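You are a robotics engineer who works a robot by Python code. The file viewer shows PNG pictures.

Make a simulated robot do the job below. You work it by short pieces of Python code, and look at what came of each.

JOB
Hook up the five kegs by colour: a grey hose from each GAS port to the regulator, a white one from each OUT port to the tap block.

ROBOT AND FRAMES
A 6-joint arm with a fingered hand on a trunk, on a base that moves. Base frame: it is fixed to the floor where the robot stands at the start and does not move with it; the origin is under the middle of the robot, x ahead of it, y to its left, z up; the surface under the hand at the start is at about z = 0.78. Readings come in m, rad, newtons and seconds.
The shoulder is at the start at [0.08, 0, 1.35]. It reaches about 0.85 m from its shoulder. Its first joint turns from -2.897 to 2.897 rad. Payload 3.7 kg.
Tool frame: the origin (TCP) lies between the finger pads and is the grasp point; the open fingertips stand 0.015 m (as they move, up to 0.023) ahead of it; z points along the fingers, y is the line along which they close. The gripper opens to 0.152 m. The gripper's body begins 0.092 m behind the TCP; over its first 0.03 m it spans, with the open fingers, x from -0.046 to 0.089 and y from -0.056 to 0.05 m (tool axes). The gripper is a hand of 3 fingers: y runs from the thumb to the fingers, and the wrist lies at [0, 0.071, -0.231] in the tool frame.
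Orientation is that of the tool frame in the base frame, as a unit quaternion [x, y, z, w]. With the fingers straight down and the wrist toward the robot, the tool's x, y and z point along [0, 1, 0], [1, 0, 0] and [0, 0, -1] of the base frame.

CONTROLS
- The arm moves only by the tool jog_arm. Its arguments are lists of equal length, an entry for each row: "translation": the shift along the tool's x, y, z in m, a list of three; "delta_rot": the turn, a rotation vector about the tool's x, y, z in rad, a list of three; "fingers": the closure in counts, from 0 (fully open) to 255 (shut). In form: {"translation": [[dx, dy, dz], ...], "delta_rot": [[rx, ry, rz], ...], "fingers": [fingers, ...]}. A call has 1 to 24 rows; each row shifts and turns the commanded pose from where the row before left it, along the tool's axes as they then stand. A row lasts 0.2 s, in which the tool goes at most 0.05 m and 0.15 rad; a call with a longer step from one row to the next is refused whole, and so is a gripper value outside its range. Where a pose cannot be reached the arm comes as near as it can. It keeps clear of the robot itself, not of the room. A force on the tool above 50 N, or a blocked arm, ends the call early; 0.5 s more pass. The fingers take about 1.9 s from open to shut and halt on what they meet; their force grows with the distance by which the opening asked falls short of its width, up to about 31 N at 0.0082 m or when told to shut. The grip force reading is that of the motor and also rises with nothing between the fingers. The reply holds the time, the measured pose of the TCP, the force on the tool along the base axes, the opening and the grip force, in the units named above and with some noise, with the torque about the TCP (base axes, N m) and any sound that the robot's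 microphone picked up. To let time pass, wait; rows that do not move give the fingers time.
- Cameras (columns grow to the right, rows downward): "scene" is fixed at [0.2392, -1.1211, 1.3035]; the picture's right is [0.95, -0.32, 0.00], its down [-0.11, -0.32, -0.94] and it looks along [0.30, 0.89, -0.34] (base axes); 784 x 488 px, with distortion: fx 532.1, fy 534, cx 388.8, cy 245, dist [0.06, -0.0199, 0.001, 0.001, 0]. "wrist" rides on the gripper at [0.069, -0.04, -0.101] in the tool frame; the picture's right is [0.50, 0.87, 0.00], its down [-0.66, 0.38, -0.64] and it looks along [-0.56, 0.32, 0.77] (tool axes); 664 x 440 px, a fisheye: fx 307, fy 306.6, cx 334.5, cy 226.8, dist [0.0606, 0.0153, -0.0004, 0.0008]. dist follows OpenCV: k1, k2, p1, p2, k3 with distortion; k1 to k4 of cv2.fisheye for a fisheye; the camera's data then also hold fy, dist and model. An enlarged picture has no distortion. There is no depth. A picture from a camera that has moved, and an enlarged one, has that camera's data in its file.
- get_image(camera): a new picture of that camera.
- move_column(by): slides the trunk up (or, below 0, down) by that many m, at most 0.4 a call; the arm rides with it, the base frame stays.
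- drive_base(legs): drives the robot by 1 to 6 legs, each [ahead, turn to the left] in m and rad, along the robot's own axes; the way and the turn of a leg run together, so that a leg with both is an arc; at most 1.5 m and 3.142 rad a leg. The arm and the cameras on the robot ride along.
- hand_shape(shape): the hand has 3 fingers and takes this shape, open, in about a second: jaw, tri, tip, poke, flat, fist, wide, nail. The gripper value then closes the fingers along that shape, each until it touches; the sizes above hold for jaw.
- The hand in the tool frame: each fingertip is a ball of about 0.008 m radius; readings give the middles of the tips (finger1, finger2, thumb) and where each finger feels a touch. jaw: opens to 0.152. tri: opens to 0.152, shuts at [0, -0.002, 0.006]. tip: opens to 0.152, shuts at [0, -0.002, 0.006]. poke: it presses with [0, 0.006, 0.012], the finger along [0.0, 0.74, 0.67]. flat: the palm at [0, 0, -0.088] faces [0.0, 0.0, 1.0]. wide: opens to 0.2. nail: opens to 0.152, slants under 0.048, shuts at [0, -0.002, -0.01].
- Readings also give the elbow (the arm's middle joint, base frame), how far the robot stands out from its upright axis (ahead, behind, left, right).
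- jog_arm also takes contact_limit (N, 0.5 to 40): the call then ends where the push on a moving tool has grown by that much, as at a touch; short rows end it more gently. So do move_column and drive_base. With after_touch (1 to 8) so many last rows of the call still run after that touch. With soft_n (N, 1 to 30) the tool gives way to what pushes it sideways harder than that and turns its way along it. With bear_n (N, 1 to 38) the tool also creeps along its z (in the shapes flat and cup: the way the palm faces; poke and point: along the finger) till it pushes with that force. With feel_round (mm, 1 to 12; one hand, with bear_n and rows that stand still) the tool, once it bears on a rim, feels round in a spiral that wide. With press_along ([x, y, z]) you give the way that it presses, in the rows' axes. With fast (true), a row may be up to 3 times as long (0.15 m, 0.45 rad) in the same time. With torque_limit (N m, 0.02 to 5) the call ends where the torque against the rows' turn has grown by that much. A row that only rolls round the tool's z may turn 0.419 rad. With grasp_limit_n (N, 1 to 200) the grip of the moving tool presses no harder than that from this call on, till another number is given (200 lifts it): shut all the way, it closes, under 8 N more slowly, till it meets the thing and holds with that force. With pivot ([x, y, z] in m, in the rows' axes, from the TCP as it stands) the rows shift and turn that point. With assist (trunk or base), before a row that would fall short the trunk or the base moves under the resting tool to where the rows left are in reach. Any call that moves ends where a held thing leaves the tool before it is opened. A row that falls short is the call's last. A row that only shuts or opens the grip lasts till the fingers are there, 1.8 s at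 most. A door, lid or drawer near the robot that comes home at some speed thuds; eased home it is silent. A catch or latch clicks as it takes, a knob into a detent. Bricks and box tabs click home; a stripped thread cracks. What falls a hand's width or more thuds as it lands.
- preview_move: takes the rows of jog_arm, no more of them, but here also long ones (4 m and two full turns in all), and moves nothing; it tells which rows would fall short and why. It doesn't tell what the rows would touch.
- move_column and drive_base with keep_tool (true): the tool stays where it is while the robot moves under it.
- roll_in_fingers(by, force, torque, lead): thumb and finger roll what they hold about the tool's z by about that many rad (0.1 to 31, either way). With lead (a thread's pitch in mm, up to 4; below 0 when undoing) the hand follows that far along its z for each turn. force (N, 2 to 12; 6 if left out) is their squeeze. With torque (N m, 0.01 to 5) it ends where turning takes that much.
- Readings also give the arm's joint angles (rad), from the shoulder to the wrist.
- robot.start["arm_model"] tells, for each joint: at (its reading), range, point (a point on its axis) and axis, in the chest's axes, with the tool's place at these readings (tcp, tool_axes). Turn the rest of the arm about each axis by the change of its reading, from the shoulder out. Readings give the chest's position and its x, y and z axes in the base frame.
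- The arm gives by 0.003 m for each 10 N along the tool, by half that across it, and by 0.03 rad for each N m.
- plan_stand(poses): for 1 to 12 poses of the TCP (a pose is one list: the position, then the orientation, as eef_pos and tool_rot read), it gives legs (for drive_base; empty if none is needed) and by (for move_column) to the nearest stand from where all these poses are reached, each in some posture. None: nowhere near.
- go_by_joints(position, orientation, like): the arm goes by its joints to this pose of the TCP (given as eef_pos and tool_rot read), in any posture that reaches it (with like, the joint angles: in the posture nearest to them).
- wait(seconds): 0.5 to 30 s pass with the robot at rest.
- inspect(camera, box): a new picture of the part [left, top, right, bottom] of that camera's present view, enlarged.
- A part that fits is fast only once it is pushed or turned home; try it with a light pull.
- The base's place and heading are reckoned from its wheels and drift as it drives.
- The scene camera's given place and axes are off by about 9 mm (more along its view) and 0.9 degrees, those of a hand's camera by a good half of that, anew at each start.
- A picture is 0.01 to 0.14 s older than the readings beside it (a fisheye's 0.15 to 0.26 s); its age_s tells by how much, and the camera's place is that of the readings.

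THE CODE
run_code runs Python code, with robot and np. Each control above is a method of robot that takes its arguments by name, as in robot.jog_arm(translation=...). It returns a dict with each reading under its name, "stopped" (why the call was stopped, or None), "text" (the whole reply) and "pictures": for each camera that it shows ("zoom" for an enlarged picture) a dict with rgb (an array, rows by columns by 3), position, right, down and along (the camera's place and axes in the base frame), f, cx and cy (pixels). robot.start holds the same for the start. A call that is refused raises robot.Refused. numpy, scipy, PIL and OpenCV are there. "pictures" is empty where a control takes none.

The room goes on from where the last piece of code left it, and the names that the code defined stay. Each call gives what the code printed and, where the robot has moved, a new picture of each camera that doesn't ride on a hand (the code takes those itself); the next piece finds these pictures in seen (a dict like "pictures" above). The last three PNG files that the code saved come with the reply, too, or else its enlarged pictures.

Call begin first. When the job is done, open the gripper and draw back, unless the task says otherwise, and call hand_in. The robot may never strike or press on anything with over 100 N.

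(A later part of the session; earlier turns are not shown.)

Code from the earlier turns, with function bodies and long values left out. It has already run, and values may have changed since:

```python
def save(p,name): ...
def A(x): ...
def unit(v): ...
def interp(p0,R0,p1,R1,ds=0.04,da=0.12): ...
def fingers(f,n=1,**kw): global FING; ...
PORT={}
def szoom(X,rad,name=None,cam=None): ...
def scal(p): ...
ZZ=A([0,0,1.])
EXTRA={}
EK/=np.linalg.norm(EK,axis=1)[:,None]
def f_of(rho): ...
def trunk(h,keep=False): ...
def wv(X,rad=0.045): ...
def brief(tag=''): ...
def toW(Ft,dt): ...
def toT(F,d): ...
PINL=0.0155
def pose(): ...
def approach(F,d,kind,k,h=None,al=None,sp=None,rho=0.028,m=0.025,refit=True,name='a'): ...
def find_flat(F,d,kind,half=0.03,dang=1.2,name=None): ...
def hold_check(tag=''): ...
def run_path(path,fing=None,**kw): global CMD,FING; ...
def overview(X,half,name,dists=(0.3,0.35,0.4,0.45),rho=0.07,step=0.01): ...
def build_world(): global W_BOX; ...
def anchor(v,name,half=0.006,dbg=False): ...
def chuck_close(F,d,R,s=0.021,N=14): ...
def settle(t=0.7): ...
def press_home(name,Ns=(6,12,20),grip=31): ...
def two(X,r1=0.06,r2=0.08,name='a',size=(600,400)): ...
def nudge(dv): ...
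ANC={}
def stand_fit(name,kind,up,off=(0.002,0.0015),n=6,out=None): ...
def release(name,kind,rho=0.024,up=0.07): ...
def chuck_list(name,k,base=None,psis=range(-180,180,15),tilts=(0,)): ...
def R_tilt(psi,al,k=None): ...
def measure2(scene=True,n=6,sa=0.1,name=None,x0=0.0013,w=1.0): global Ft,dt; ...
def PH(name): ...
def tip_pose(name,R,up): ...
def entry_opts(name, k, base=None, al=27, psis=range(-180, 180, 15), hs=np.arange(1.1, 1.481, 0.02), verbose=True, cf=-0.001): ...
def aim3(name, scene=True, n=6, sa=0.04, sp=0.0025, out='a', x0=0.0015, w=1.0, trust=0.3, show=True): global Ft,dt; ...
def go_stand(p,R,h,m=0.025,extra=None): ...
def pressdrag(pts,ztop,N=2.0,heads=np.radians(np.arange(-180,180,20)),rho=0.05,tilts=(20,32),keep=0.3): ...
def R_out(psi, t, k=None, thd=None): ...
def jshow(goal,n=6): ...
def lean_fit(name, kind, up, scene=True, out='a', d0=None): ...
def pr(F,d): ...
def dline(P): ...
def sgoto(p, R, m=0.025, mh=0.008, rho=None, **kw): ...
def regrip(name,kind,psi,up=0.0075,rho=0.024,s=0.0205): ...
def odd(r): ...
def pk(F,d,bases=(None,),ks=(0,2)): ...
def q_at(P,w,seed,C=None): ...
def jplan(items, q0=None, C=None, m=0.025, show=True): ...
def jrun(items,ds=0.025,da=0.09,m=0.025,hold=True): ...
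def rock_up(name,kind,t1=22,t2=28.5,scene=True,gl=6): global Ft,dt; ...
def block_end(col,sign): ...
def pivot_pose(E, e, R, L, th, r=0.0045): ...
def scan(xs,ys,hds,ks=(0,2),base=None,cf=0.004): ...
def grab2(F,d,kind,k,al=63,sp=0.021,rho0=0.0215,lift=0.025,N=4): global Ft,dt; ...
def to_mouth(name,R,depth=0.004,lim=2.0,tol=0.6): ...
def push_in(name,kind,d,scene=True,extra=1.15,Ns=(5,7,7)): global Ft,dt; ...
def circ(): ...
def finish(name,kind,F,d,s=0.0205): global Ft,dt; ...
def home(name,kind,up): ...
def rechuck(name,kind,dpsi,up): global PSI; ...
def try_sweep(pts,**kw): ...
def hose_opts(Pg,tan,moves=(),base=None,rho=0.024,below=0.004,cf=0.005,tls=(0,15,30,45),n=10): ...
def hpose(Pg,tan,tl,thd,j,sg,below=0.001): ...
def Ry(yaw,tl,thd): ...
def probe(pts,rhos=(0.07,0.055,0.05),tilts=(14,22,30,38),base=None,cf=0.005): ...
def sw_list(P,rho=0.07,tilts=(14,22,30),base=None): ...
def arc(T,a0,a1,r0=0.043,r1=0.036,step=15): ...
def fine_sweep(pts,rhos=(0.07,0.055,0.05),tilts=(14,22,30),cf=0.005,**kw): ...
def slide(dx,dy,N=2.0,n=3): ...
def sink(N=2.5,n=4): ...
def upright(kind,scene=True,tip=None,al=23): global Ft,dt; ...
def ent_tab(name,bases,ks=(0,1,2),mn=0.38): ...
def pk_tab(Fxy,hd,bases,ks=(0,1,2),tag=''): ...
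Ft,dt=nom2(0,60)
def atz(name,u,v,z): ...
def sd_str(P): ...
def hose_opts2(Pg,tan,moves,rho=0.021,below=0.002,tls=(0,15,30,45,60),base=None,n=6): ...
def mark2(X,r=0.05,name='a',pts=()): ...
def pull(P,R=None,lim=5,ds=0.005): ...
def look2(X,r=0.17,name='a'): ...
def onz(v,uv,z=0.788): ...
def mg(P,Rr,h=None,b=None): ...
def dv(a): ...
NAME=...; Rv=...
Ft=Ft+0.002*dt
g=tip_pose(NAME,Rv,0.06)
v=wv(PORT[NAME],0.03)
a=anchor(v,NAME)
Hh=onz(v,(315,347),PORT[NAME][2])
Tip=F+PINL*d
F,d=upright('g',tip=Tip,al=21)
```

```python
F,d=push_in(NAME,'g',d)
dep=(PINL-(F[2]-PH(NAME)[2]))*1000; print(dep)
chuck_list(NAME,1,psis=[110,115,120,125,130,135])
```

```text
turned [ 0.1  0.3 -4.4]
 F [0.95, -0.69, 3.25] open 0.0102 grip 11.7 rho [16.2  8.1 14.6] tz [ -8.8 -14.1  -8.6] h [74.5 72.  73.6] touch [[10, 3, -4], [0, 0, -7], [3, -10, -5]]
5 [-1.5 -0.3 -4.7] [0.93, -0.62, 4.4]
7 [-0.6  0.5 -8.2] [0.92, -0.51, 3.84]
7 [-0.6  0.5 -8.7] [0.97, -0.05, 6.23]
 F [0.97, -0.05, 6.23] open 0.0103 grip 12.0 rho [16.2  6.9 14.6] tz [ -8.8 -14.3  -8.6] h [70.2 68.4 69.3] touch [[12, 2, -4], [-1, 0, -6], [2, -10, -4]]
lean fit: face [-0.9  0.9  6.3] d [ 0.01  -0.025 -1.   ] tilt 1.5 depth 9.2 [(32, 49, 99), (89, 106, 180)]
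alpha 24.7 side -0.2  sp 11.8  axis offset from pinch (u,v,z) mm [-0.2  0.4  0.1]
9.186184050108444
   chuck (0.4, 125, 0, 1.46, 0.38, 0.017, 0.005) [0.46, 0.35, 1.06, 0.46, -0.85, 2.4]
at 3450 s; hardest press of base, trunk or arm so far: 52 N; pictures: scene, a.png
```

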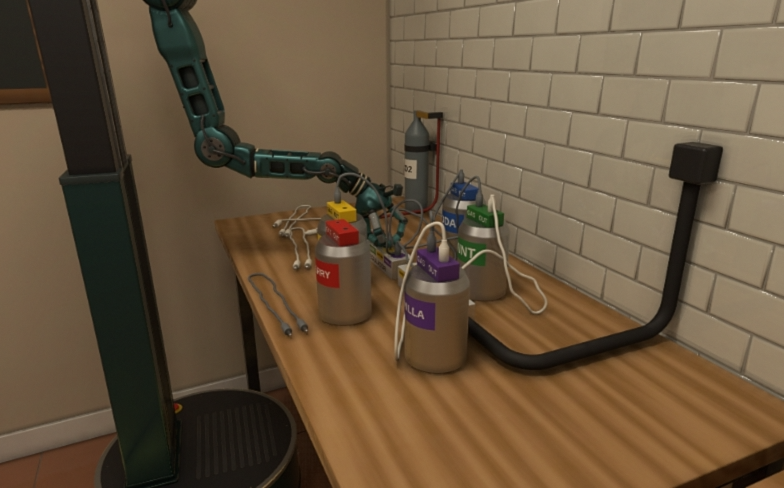

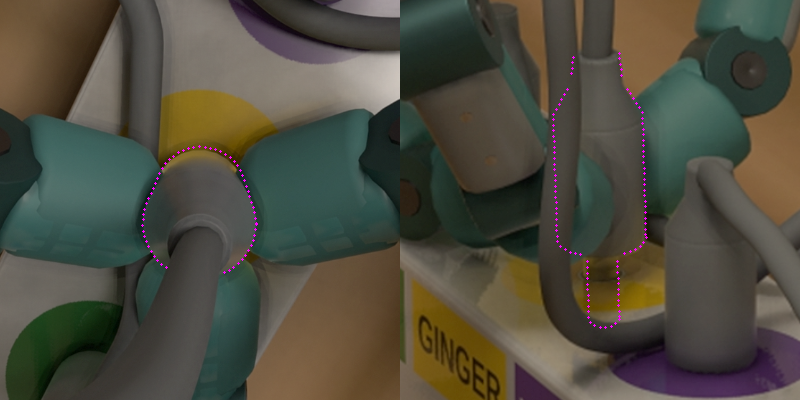

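```python
PSI=np.radians(125); regrip(NAME,'g',PSI,0.0065); F,d=stand_fit(NAME,'g',0.0065,ANC[NAME,'w'][:2],out='b')
```

```text
open F [0.16, -0.5, 0.24] open 0.0309 grip 0.0 rho [24.4 24.  24.2] tz [-10.2  -9.5 -10.5] h [79.6 63.5 79.9] touch []
chuck pose (9, 38, 0.0044) 0.45
upright F [-0.49, 0.49, 0.46] open 0.0311 grip 0.0 rho [24.4 24.  24.2] tz [-10.2  -9.5 -10.5] h [74.9 74.  74.9] touch []
  fit 127 tip [642.2  51.  821.3] [-0.0022 -0.0023 -1.    ] [(127, 132, 136)] []
  fit 126 tip [642.2  51.  821.3] [-0.0018 -0.0032 -1.    ] [(126, 132, 136)] []
standing [ 2.2 -0.6  6.6] [-0.002 -0.002 -1.   ]
at 3457 s; hardest press of base, trunk or arm so far: 52 N; pictures: scene, a.png, b.png
```

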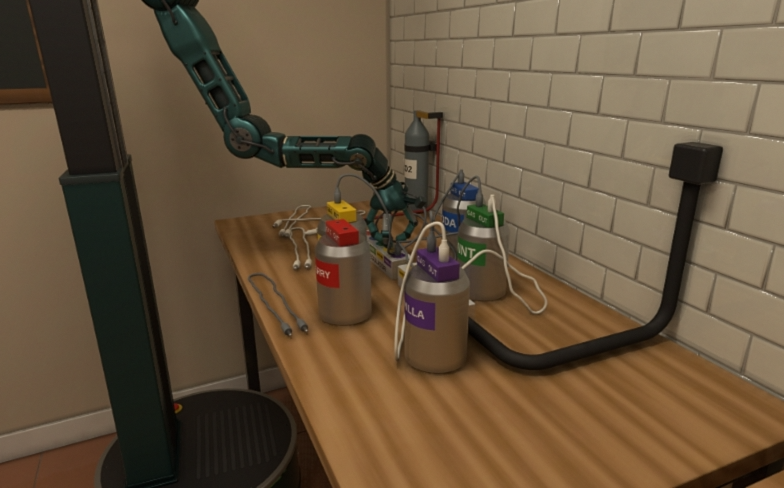

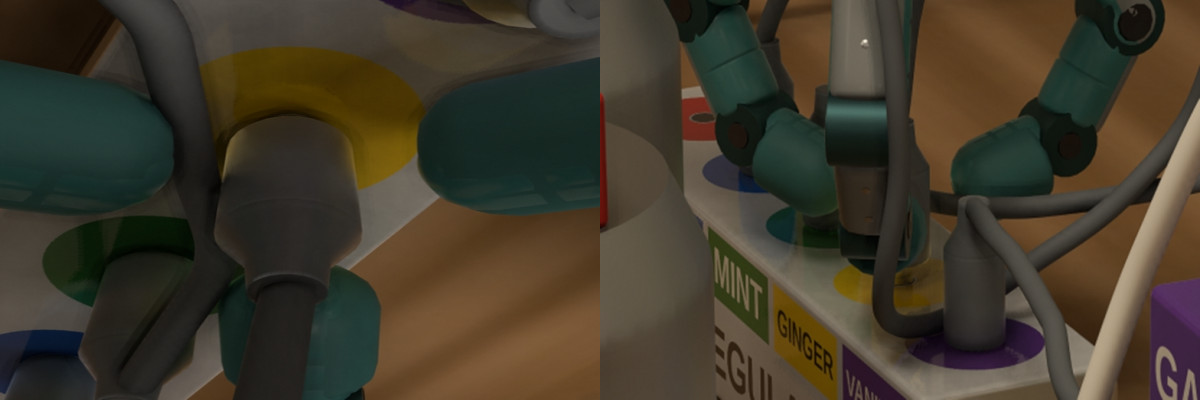

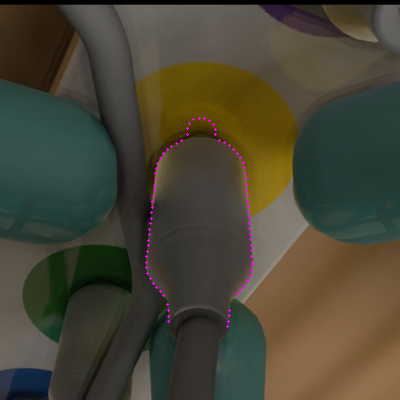

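```python
Fh=F+0.009*d; Fh[2]=F[2]; R=pose()[1]
ok=chuck_close(Fh,-ZZ,R,0.0215,14); print(ok,np.round(circ()*1000,1))
two(PORT[NAME]+[0,0,0.02],0.035,0.04)
```

```text
chuck F [1.54, -0.49, 0.9] open 0.0125 grip 6.0 rho [13.7 15.2 14.9] tz [ -9.3 -10.4  -9.5] h [78.3 79.2 78.3] touch [[6, 6, -7], [-8, 5, -10], None]
chuck F [1.42, -0.95, 0.93] open 0.0116 grip 13.6 rho [14.  15.2 13. ] tz [ -9.7 -10.4 -10.8] h [78.6 79.1 79.5] touch [[5, 8, -5], [-8, 5, -7], None]
False [-0.6  1.1]
at 3465 s; hardest press of base, trunk or arm so far: 52 N; pictures: scene, a.png
```

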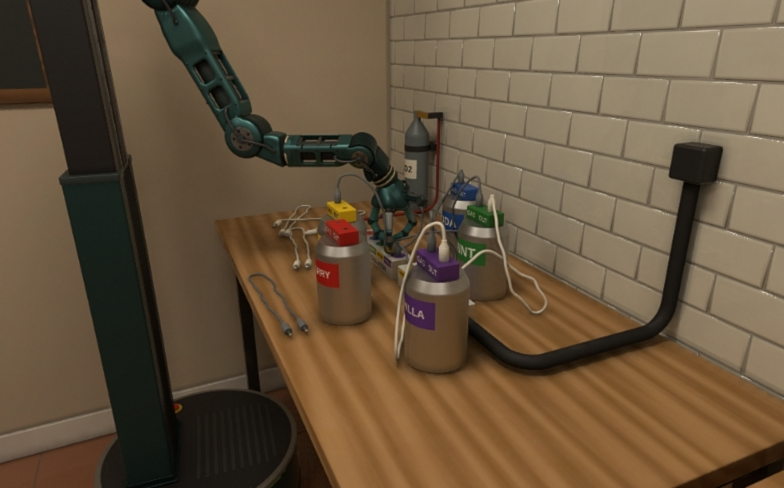

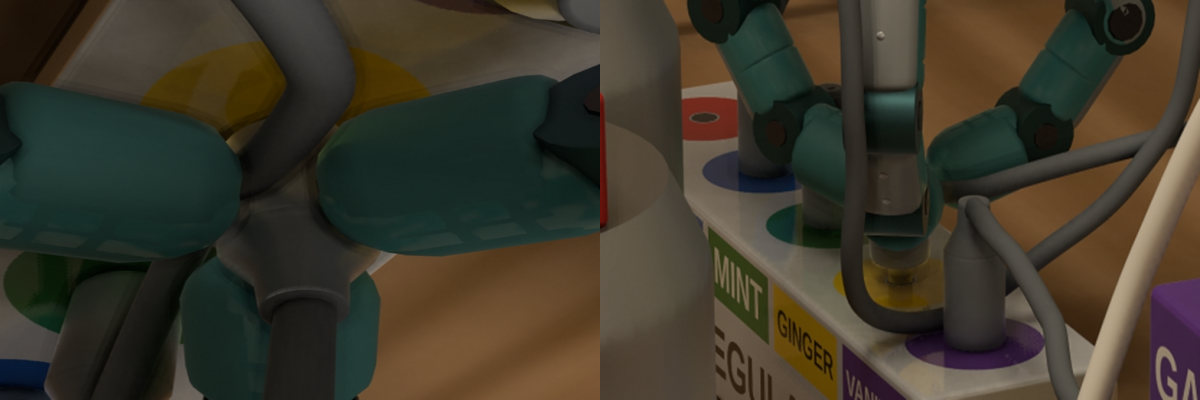

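```python
fingers(f_of(0.023),1,grasp_limit_n=5); settle(0.5); nudge([0,0,0.011]); settle(0.4); fingers(f_of(0.0172),1,grasp_limit_n=5); settle(0.4); brief('narrow')
two(PORT[NAME]+[0,0,0.025],0.035,0.04,name='b')
p,R=pose(); ctr=Fh+0.0205*ZZ; run_path(interp(p,R,ctr-R@A([0,0,-0.010]),R,0.002),contact_limit=3); settle(0.5); brief('down')
two(PORT[NAME]+[0,0,0.02],0.035,0.04)
```

```text
narrow F [-0.06, 0.06, -0.21] open 0.0184 grip 0.1 rho [17.6 17.5 17.4] tz [-10.1 -10.   -9.9] h [90.3 90.  89.9] touch []
down F [0.26, 0.2, 1.09] open 0.0189 grip 0.1 rho [17.6 17.9 17.4] tz [-10.1  -9.6  -9.9] h [79.  78.2 78.6] touch []
at 3475 s; hardest press of base, trunk or arm so far: 52 N; pictures: scene, b.png, a.png
```

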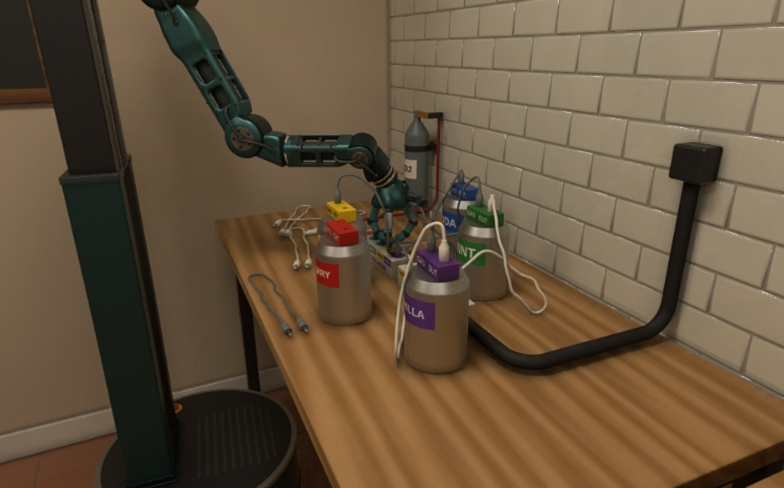

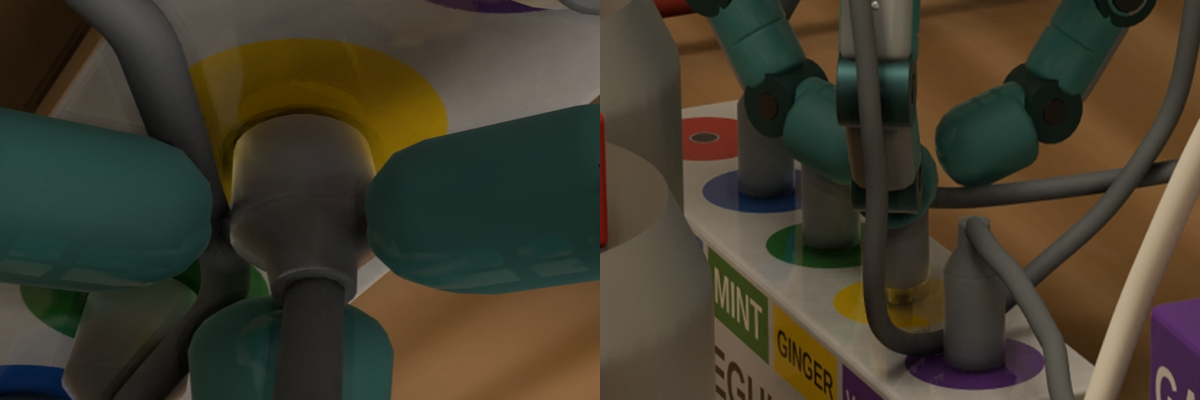

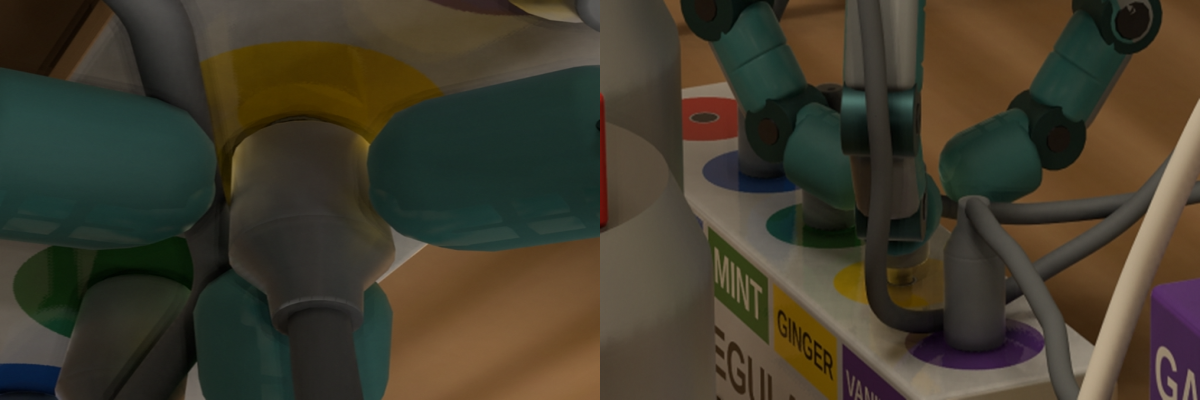

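```python
R=pose()[1]; Fh=Fh+0.0012*(R@unit(EK[0]-EK[2]))*[1,1,0]
ok=chuck_close(Fh,-ZZ,R,0.0205,14); print(ok,np.round(circ()*1000,1))
if ok:
    Ft,dt=toT(Fh,-ZZ); sn=press_home(NAME,Ns=(6,12,21)); print('SNAP' if sn else 'no snap')
    if sn: release(NAME,'g')
two(PORT[NAME]+[0,0,0.02],0.05,0.045,name='c')
```

```text
chuck F [0.03, 0.65, 0.22] open 0.0119 grip 4.5 rho [13.9 15.4 12.9] tz [ -9.8 -10.  -11.4] h [76.9 76.8 78.3] touch [[5, 5, -12], [-8, 5, -10], [-3, -5, -10]]
chuck F [0.02, 0.65, 0.33] open 0.0103 grip 9.3 rho [13.3 15.4 11.7] tz [ -9.8 -10.  -10.7] h [76.9 76.8 77.6] touch [[6, 5, -7], [-8, 4, -8], [-2, -6, -8]]
True [-1.2  1.8]
6N tip xy [ 1.  -0.5] depth 8.3 tilt 0.1 F [-1.34, 1.15, 5.08] grip 31.4 0.0091 []
12N tip xy [ 1.4 -1.7] depth 10.9 tilt 0.2 F [-2.26, 1.25, 10.1] grip 30.7 0.0091 []
21N tip xy [ 2.7 -2.6] depth 13.6 tilt 0.5 F [-4.02, 3.16, 17.26] grip 31.1 0.0098 ['heard: snap']
    {'heard': 'snap'} None
pressed F [-4.02, 3.16, 17.26] open 0.0098 grip 31.1 rho [12.8 15.4 12. ] tz [-11.1 -10.  -11.2] h [73.5 72.  73.5] touch [[5, 6, -4], [-8, 5, -4], [-2, -6, -5]]
eased tip xy [ 2.3 -2.4] depth 13.1 tilt 0.1 F [-1.65, 2.85, 7.19] grip 31.0 0.0086 []
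SNAP
open F [0.22, 0.42, 1.08] open 0.0332 grip 0.1 rho [24.5 24.4 25.2] tz [ -9.5 -10.1  -9.3] h [71.5 71.7 70.9] touch []
up F [0.6, 0.6, 0.6] open 0.0333 grip 0.1 rho [24.5 24.4 25.2] tz [ -9.5 -10.1  -9.3] h [142.8 143.  142.2] touch []
at 3491 s; hardest press of base, trunk or arm so far: 52 N; pictures: scene, c.png
```

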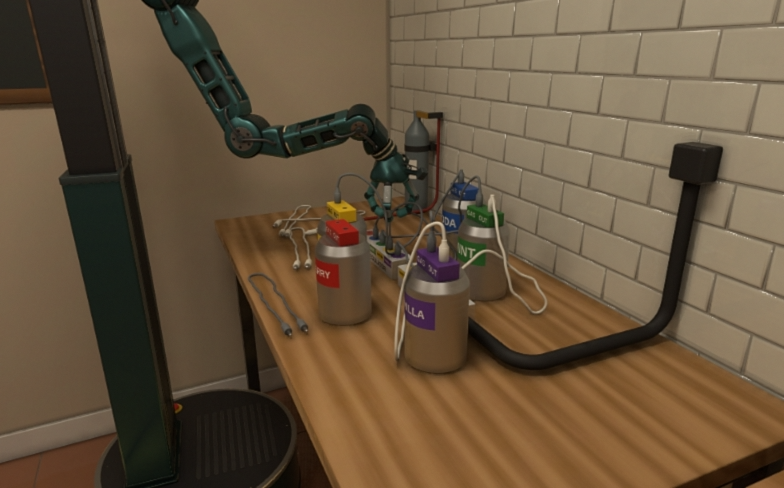

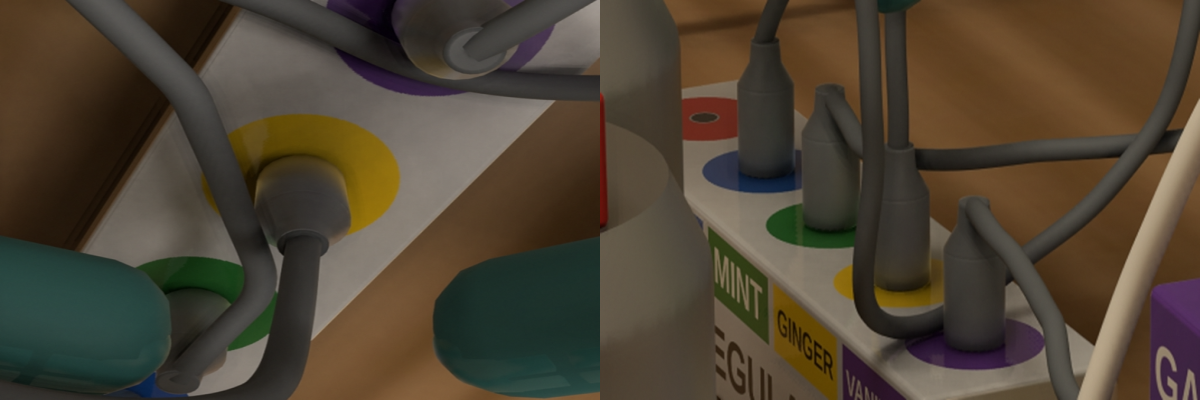

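```python
look2(A([0.64,0.05,0.92]),0.09,'b')
fingers(f_of(0.06),1); p,R=pose(); sgoto(p+[0,0,0.04],R,ds=0.008,contact_limit=3); brief(); trunk(1.48); settle(0.5); brief()
look2(A([0.64,0.03,0.93]),0.13,'a')
```

```text
F [-0.5, 0.1, 0.1] open 0.1018 grip 0.0 rho [60.4 59.6 60. ] tz [6.2 5.4 6.4] h [166.9 166.8 165.7] touch []
 F [0.24, -0.38, 0.25] open 0.1018 grip 0.1 rho [60.4 59.6 60. ] tz [6.2 5.4 6.4] h [226.5 226.4 225.3] touch []
at 3496 s; hardest press of base, trunk or arm so far: 52 N; pictures: scene, b.png, a.png
```

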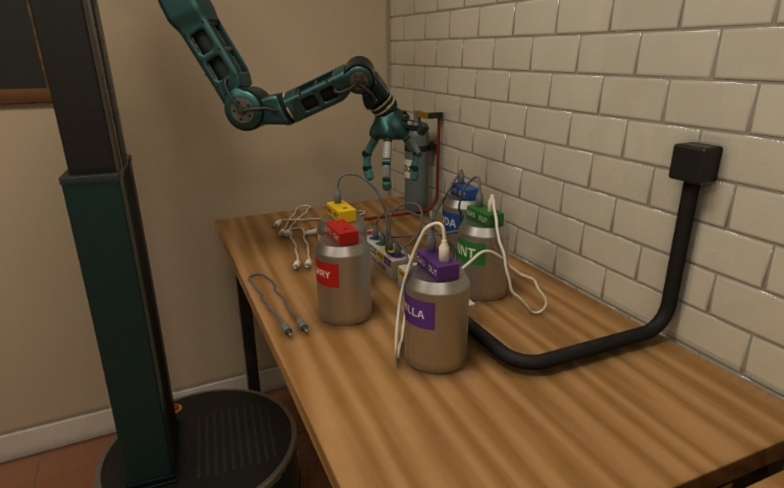

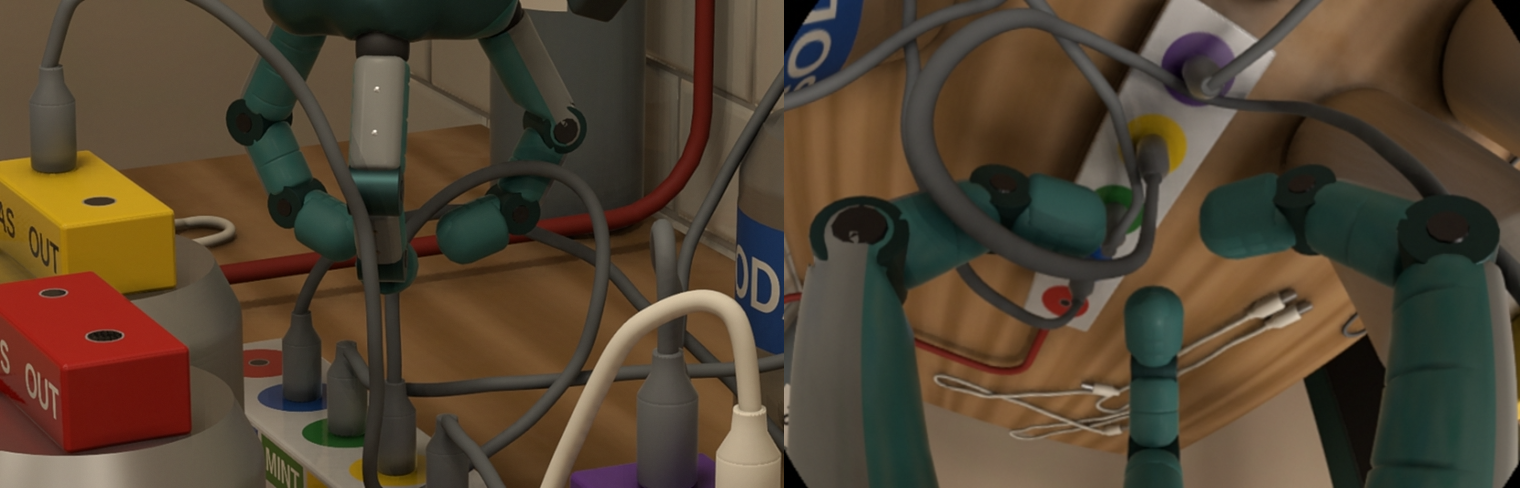

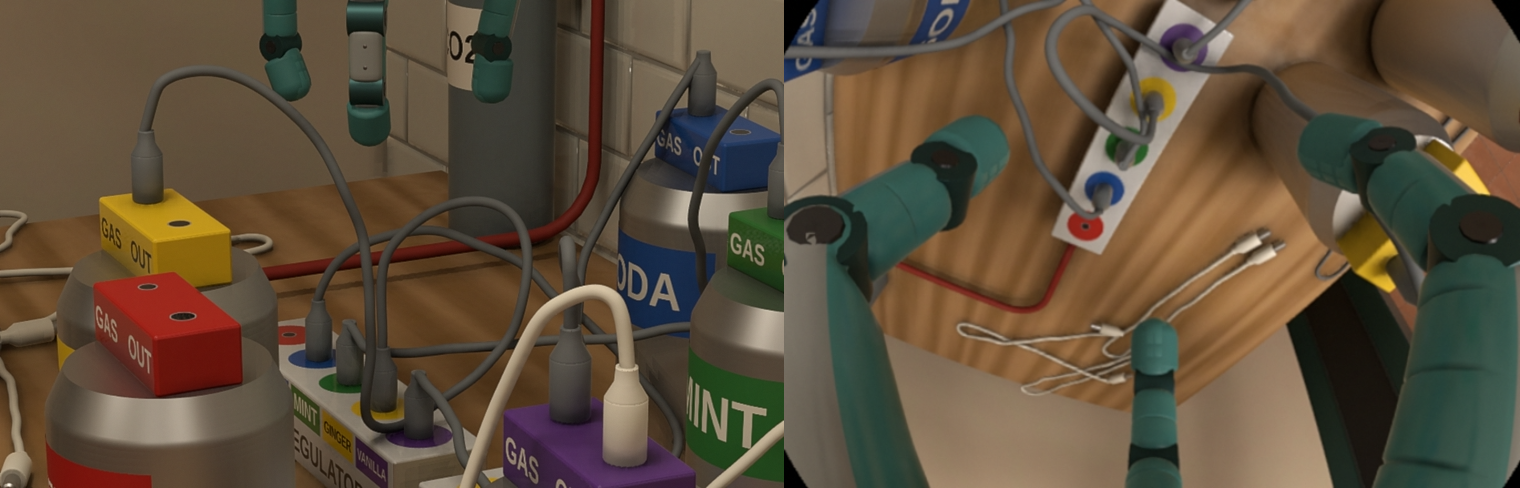

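```python
EXTRA['reg_yellow']=(PORT['reg_yellow']+[0,0,0.006],PORT['reg_yellow']+[0,0,0.05],0.008)
EXTRA['g2a']=(A([0.502,0.009,1.04]),A([0.545,0.012,1.06]),0.004); EXTRA['g2b']=(A([0.545,0.012,1.06]),A([0.605,0.02,0.99]),0.004); build_world()
for b in [(0.2,0.221,0.01),(0.15,0.221,0.01)]:
    print(b)
    for k in (0,1,2): entry_opts('out_blue',k,b,hs=np.arange(1.24,1.481,0.04))
for hd,f in ((-122,(0.385,0.49)),(-150,(0.37,0.50)),(-175,(0.37,0.52))): pk_tab(f,hd,[(x,0.22,0.0) for x in (-0.05,0.05,0.12,0.2)],tag='W2a')
overview((0.45,0.46),0.1,'a')
```

```text
(0.2, 0.221, 0.01)
   0 (0.54, -120, 1.44, -0.0, 0.009, [0.55, 0.75, 0.81, 0.88, -0.99, 2.48], (1.32, 1.44))
   0 (0.529, -105, 1.36, 0.003, 0.01, [0.57, 0.91, 0.8, 0.93, -1.3, 2.41], (1.28, 1.4))
   0 (0.259, -90, 1.24, 0.004, 0.01, [0.57, 1.18, 0.67, 0.99, -1.59, 2.37], (1.24, 1.24))
   0 (0.377, 120, 1.36, 0.002, 0.004, [0.11, 0.91, 0.79, -1.02, -1.72, -1.15], (1.32, 1.36))
   0 (0.565, 135, 1.4, 0.002, 0.008, [0.13, 0.75, 0.98, -0.98, -1.5, -1.32], (1.24, 1.44))
   0 (0.593, 150, 1.48, 0.002, 0.009, [0.17, 0.64, 0.87, -0.97, -1.13, -1.32], (1.24, 1.48))
   0 (0.6, 165, 1.48, 0.003, 0.007, [0.23, 0.55, 1.05, -0.81, -0.93, -1.62], (1.24, 1.48))
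   1 (0.537, 60, 1.24, 0.002, 0.006, [0.11, 1.07, 0.9, -0.94, -1.55, -2.55], (1.24, 1.32))
   1 (0.412, 120, 1.44, 0.002, 0.004, [0.27, 0.51, 1.26, -0.08, -0.77, 2.75], (1.24, 1.48))
   1 (0.565, 135, 1.48, 0.002, 0.008, [0.35, 0.49, 1.14, 0.37, -0.68, 2.22], (1.24, 1.48))
   1 (0.592, 150, 1.48, 0.002, 0.009, [0.42, 0.52, 1.1, 0.7, -0.84, 1.78], (1.24, 1.48))
   1 (0.6, 165, 1.48, 0.003, 0.007, [0.49, 0.59, 0.97, 0.91, -1.04, 1.45], (1.24, 1.48))
   2 (0.331, -120, 1.32, -0.0, 0.009, [0.39, 1.14, 0.63, -0.23, -1.8, -1.47], (1.32, 1.32))
(0.15, 0.221, 0.01)
   0 (0.441, -120, 1.32, -0.0, 0.009, [0.51, 0.97, 0.82, 0.76, -1.11, 2.7], (1.28, 1.36))
   0 (0.507, 135, 1.28, 0.002, 0.008, [0.12, 1.03, 0.84, -0.98, -1.59, -1.43], (1.24, 1.32))
   0 (0.593, 150, 1.36, 0.002, 0.009, [0.16, 0.84, 0.94, -0.89, -1.3, -1.53], (1.24, 1.4))
   0 (0.6, 165, 1.4, 0.003, 0.007, [0.21, 0.74, 1.0, -0.76, -1.04, -1.72], (1.24, 1.44))
   1 (0.391, 120, 1.24, 0.002, 0.004, [0.24, 0.86, 1.37, -0.08, -1.23, 2.73], (1.24, 1.48))
   1 (0.565, 135, 1.44, 0.002, 0.008, [0.31, 0.67, 0.97, 0.32, -0.68, 2.27], (1.24, 1.48))
   1 (0.593, 150, 1.32, 0.002, 0.009, [0.38, 0.75, 1.27, 0.52, -1.16, 2.1], (1.24, 1.48))
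   1 (0.6, 165, 1.4, 0.003, 0.007, [0.44, 0.76, 0.94, 0.83, -1.1, 1.61], (1.24, 1.44))
W2a (0.385, 0.49) -122 fing (0.1466, 28, 2) (-0.05, 0.22)k0(1.28) (0.05, 0.22)k0(1.36)k1(1.36) (0.12, 0.22)k0(1.40)k1(1.40) (0.2, 0.22)k0(1.44)k1(1.44)
W2a (0.37, 0.5) -150 fing (0.1549, 28, 2) (-0.05, 0.22)k0(1.28)k1(1.28) (0.05, 0.22)k0(1.36)k1(1.36) (0.12, 0.22)k0(1.40)k1(1.44) (0.2, 0.22)k0(1.44)k1(1.48)
W2a (0.37, 0.52) -175 fing (0.1654, 28, 2) (-0.05, 0.22)k1(1.32) (0.05, 0.22)k1(1.40) (0.12, 0.22)k1(1.48)
at 3503 s; hardest press of base, trunk or arm so far: 52 N; pictures: scene, a.png
```

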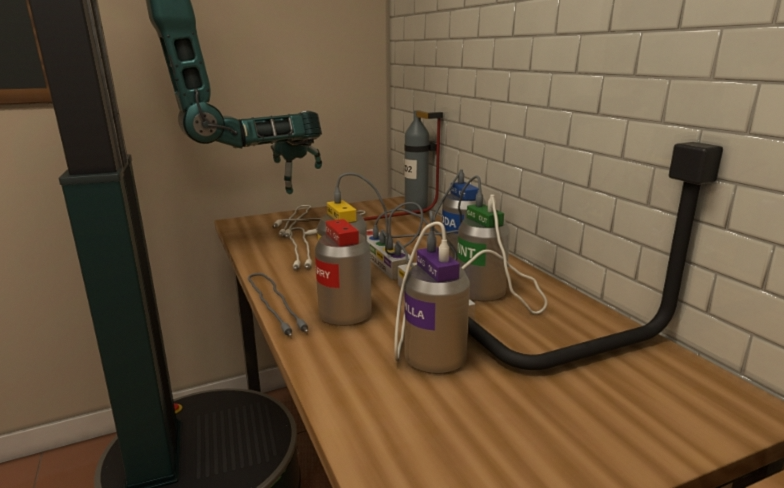

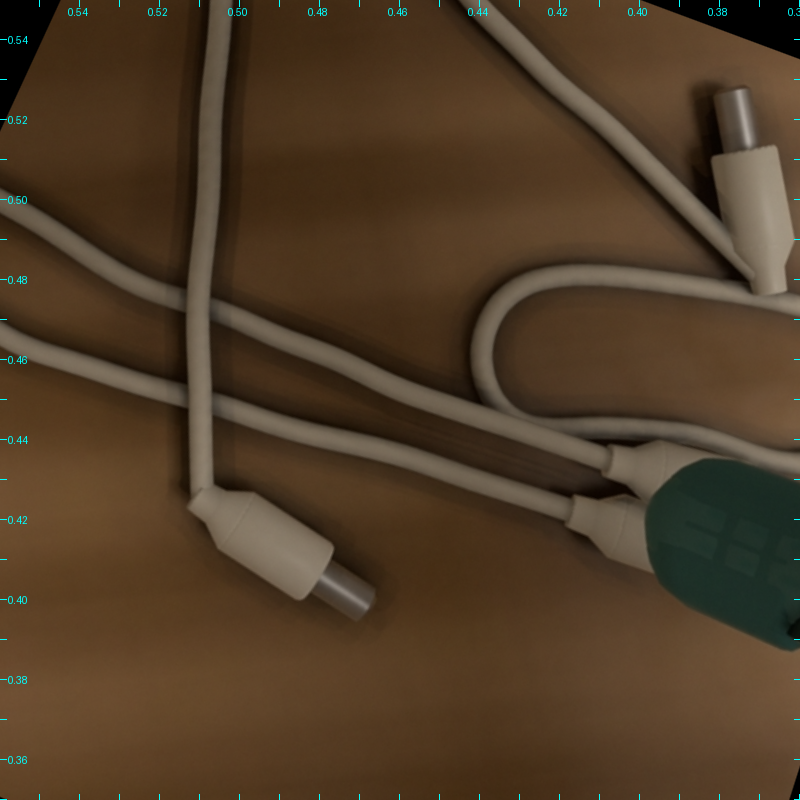

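```python
fine_sweep([(0.424,0.465),(0.445,0.468),(0.468,0.47)])
fine_sweep(arc((0.427,0.511),-95,-132,0.043,0.040,step=12))
overview((0.43,0.49),0.08,'a')
```

```text
sweep 0.56 1.46 1 -105 14
in F [-0.4, -0.1, -0.6] open 0.1216 grip 0.1 rho [70.3 69.6 69.9] tz [5.9 6.1 5.9] h [36.1 10.8 36.1] touch []
swept F [-0.9, 0.0, 0.1] open 0.1222 grip 0.1 rho [70.3 70.5 69.9] tz [5.9 6.2 5.9] h [36.3 10.7 36.5] touch []
sweep 0.57 1.46 1 -90 14
in F [0.1, -0.1, -0.4] open 0.1222 grip 0.1 rho [70.3 70.5 69.9] tz [5.9 6.2 5.9] h [36.5 10.4 36.3] touch []
swept F [0.3, 0.9, 0.8] open 0.1222 grip 0.0 rho [70.3 70.5 69.9] tz [5.9 6.2 5.9] h [35.   9.1 34.7] touch []
at 3522 s; hardest press of base, trunk or arm so far: 52 N; pictures: scene, a.png
```

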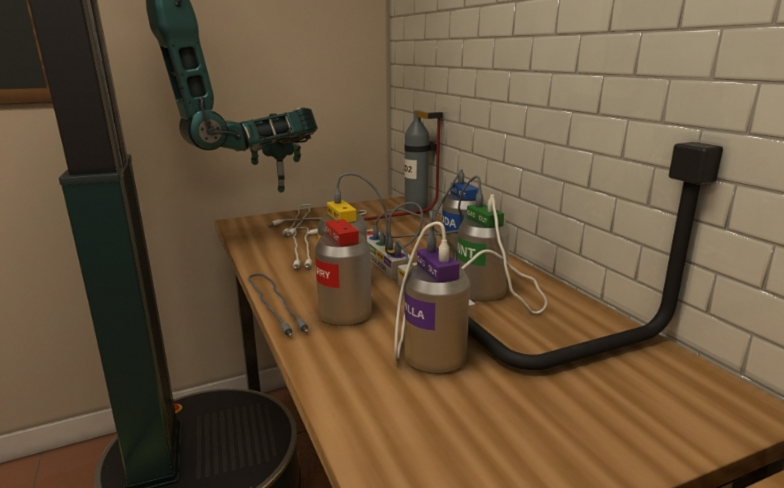

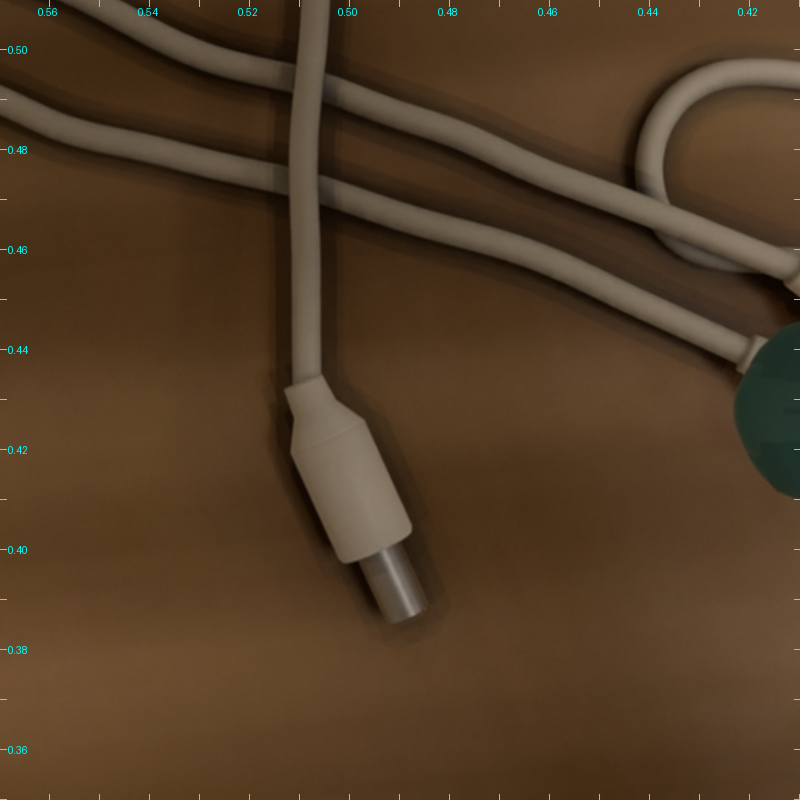

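```python
F,d=find_flat(A([0.4005,0.4945,0.788]),dv(-156),'w',half=0.008,dang=0.2)
pk(F,d,ks=(0,))
F,d=approach(F,d,'w',0,al=63,sp=0.021,name=None)
ok=grab2(F,d,'w',0); print(ok)
if ok:
    measure2(scene=True,sa=0.05,name='a')
    NAME='out_blue'; PSI=np.radians(165); Rv=R_tilt(PSI,24); R=pose()[1]; b=(0.19,0.221,0.01)
    for P,Rr in [((0.47,0.49,0.92),R_out(-165,10,0)),((0.56,0.47,1.02),R_out(-170,0,0)),((0.64,0.42,1.1),R_tilt(np.radians(-175),10)),((0.72,0.32,1.15),R_tilt(np.radians(175),15)),((0.78,0.18,1.14),R_tilt(np.radians(170),20)),((0.83,0.06,1.11),Rv),(tip_pose(NAME,Rv,0.05)[0],Rv)]:
        print(P,mg(P,Rr,1.48),mg(P,Rr,1.48,b))
```

```text
found 0.84 [0.4007 0.4947 0.788 ] [-0.914  -0.4057  0.    ] [(162, 194, 194)]
[0.401 0.495] -156 None k 0 (0.372, 1.4, 0.07, 0.073) (1.4, 1.4) fing 0.149 [-0.97, 0.51, 0.76, -0.46, -1.66, -1.63]
trunk 1.4 [(0.372, 1.4, 0.07, 0.073)]
plug [0.4013 0.4946 0.788 ] [-0.9055 -0.4244  0.    ] [(106, 142, 198)] moved [ 0.0006 -0.0001  0.    ]
STOP: stopped in row 17: the force on the tool changed by as much as was asked; the commanded po
down F [-0.15, -0.23, 1.2] open 0.0265 grip 0.0 rho [21.2 21.4 21.3] tz [-10.1  -9.8  -9.6] h [24.9 10.2 10. ] touch [None, [-24, 8, -2], [-6, -25, -2]]
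   off along -0.7 lat 1.3 z -0.4
near F [-0.69, -0.62, 3.19] open 0.0233 grip 0.0 rho [19.7 19.4 19.9] tz [ -9.8  -9.8 -10.1] h [23.1  9.9  9.9] touch [None, [-22, 8, -2], [-5, -24, -3]]
shut F [-0.74, 0.05, 3.24] open 0.017 grip 6.2 rho [16.9 16.5 16.2] tz [-11.4  -9.1 -11. ] h [22.   8.7 10.2] touch [[9, 6, -5], [-10, 2, -10], [-3, -10, -11]]
lift F [-0.16, -0.06, -0.11] open 0.0154 grip 7.4 rho [15.7 15.1 16.2] tz [-10.3 -10.2 -11.9] h [44.9 34.4 35.5] touch [[8, 4, -3], [-10, 2, -9], [-3, -10, -11]]
True
  fit 191 tip [18.1  9.4  9.6] [0.7237 0.4139 0.5523] [(102, 107, 193), (96, 113, 175)] [[-1.7, -0.7]]
  fit 182 tip [18.7  9.   9.1] [0.7389 0.4052 0.5384] [(93, 115, 193), (92, 120, 174)] [[0.3, -1.2]]
alpha 56.5 side -0.2  sp 19.2  axis offset from pinch (u,v,z) mm [-1.  -0.5  1.5]
(0.47, 0.49, 0.92) (0.13, -1.6) (0.01, -1.5)
(0.56, 0.47, 1.02) (0.04, -1.8) (-0.09, -1.7)
(0.64, 0.42, 1.1) (0.06, -1.9) (-0.06, -1.9)
(0.72, 0.32, 1.15) (0.12, -2.0) (0.0, -2.0)
(0.78, 0.18, 1.14) (0.38, -2.0) (0.27, -2.1)
(0.83, 0.06, 1.11) (0.71, -1.8) (0.58, -2.0)
[0.8547 0.0257 1.0425] (0.12, -1.5) (0.77, -1.8)
at 3547 s; hardest press of base, trunk or arm so far: 52 N; pictures: scene, a.png
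```

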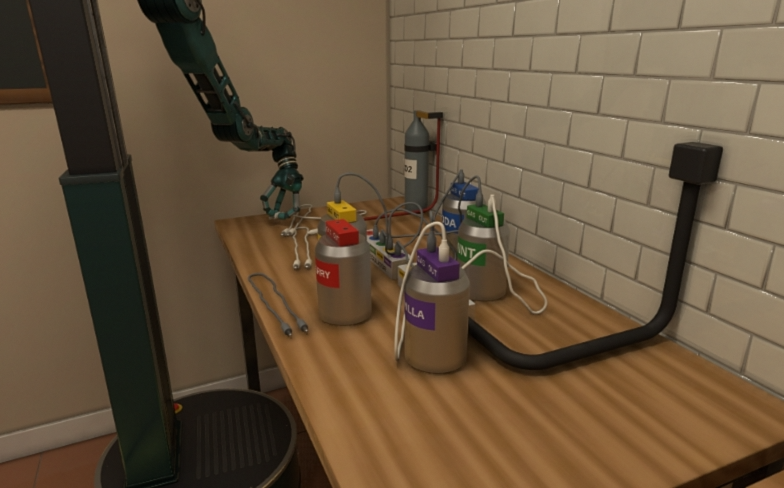

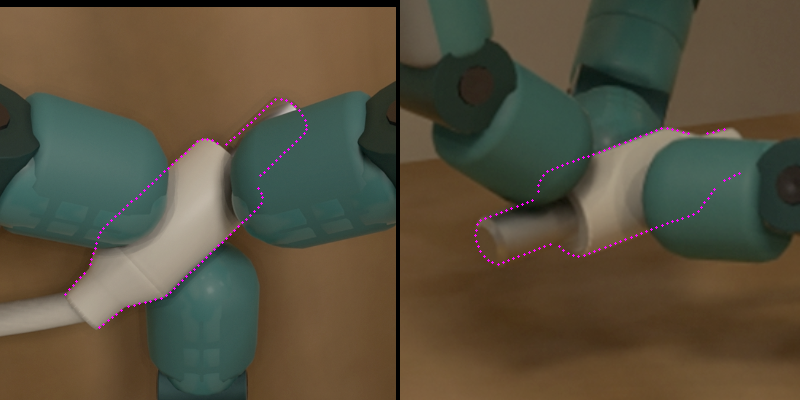

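```python
trunk(1.48); hold_check()
for P,Rr in [((0.47,0.49,0.92),R_out(-165,10,0)),((0.56,0.47,1.02),R_tilt(np.radians(-168),3)),((0.64,0.42,1.1),R_tilt(np.radians(-172),14)),((0.72,0.32,1.15),R_tilt(np.radians(178),18))]:
    sgoto(A(P),Rr,ds=0.02,da=0.07); hold_check()
brief(); s=scal(szoom(A([0.66,0.35,0.95]),0.24)); save(s,'b.png')
sgoto(A([0.76,0.18,1.15]),R_tilt(np.radians(170),20),ds=0.02,da=0.07); hold_check(); settle(0.5); brief()
look2(A([0.68,0.28,0.95]),0.24)
```

```text
F [0.4, -0.6, 0.5] open 0.0155 grip 7.6 rho [16.1 15.1 16.2] tz [-11.5 -10.2 -11.9] h [374.4 380.2 382.1] touch [[8, 6, -4], [-9, 2, -8], [-3, -10, -11]]
 F [-0.21, 0.07, -0.38] open 0.0153 grip 8.0 rho [16.1 15.1 16.4] tz [-11.5 -10.2  -9.8] h [374.6 381.3 381.4] touch [[9, 4, -4], [-10, 2, -8], [-3, -11, -10]]
at 3559 s; hardest press of base, trunk or arm so far: 52 N; pictures: scene, b.png, a.png
```

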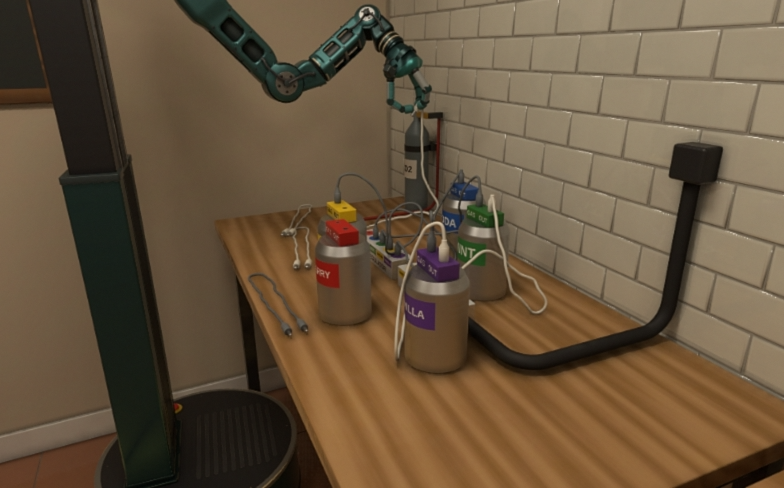

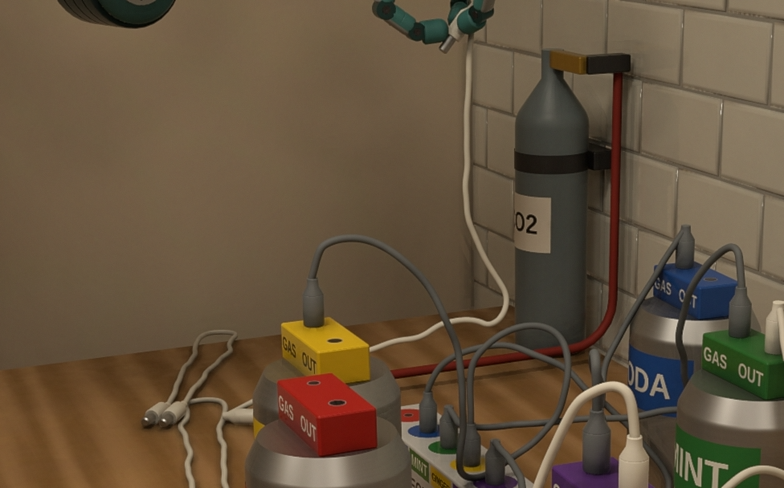

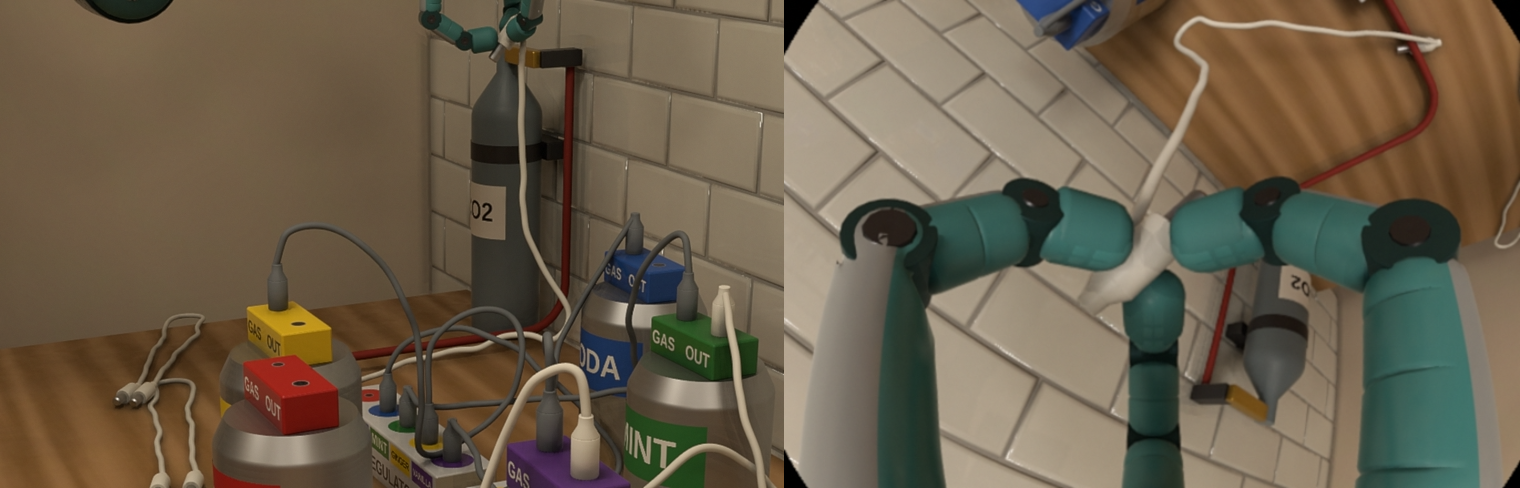

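```python
R=pose()[1]; R2=R_tilt(np.radians(175),28)
print([mg(P,Rr) for P in [(0.74,0.22,1.22),(0.76,0.22,1.28),(0.78,0.22,1.34),(0.80,0.2,1.4)] for Rr in (R,R2)])
pull(A([0.75,0.22,1.22]),R2,lim=3,ds=0.008); look2(A([0.66,0.27,0.86]),0.13,'b')
pull(A([0.77,0.22,1.29]),R2,lim=3,ds=0.006); look2(A([0.68,0.27,0.88]),0.15,'a'); hold_check()
```

```text
[(0.11, -2.1), (0.24, -2.1), (0.06, -2.2), (0.17, -2.2), (0.03, -2.2), (0.12, -2.3), (0.04, -2.3), (0.11, -2.3)]
pulled F [-0.06, -0.07, -0.31] open 0.0153 grip 7.6 rho [16.1 15.1 16.4] tz [-11.5 -10.2  -9.8] h [442.1 451.8 451.9] touch [[10, 4, -4], [-10, 2, -8], [-3, -12, -10]]
[0.7494 0.2194 1.2194]
pulled F [0.24, 0.28, -0.43] open 0.0153 grip 7.6 rho [14.5 15.1 16.4] tz [-11.4 -10.2  -9.8] h [512.9 521.9 522. ] touch [[9, 3, -4], [-10, 3, -8], [-3, -10, -10]]
[0.7689 0.2194 1.2895]
at 3568 s; hardest press of base, trunk or arm so far: 52 N; pictures: scene, b.png, a.png
```

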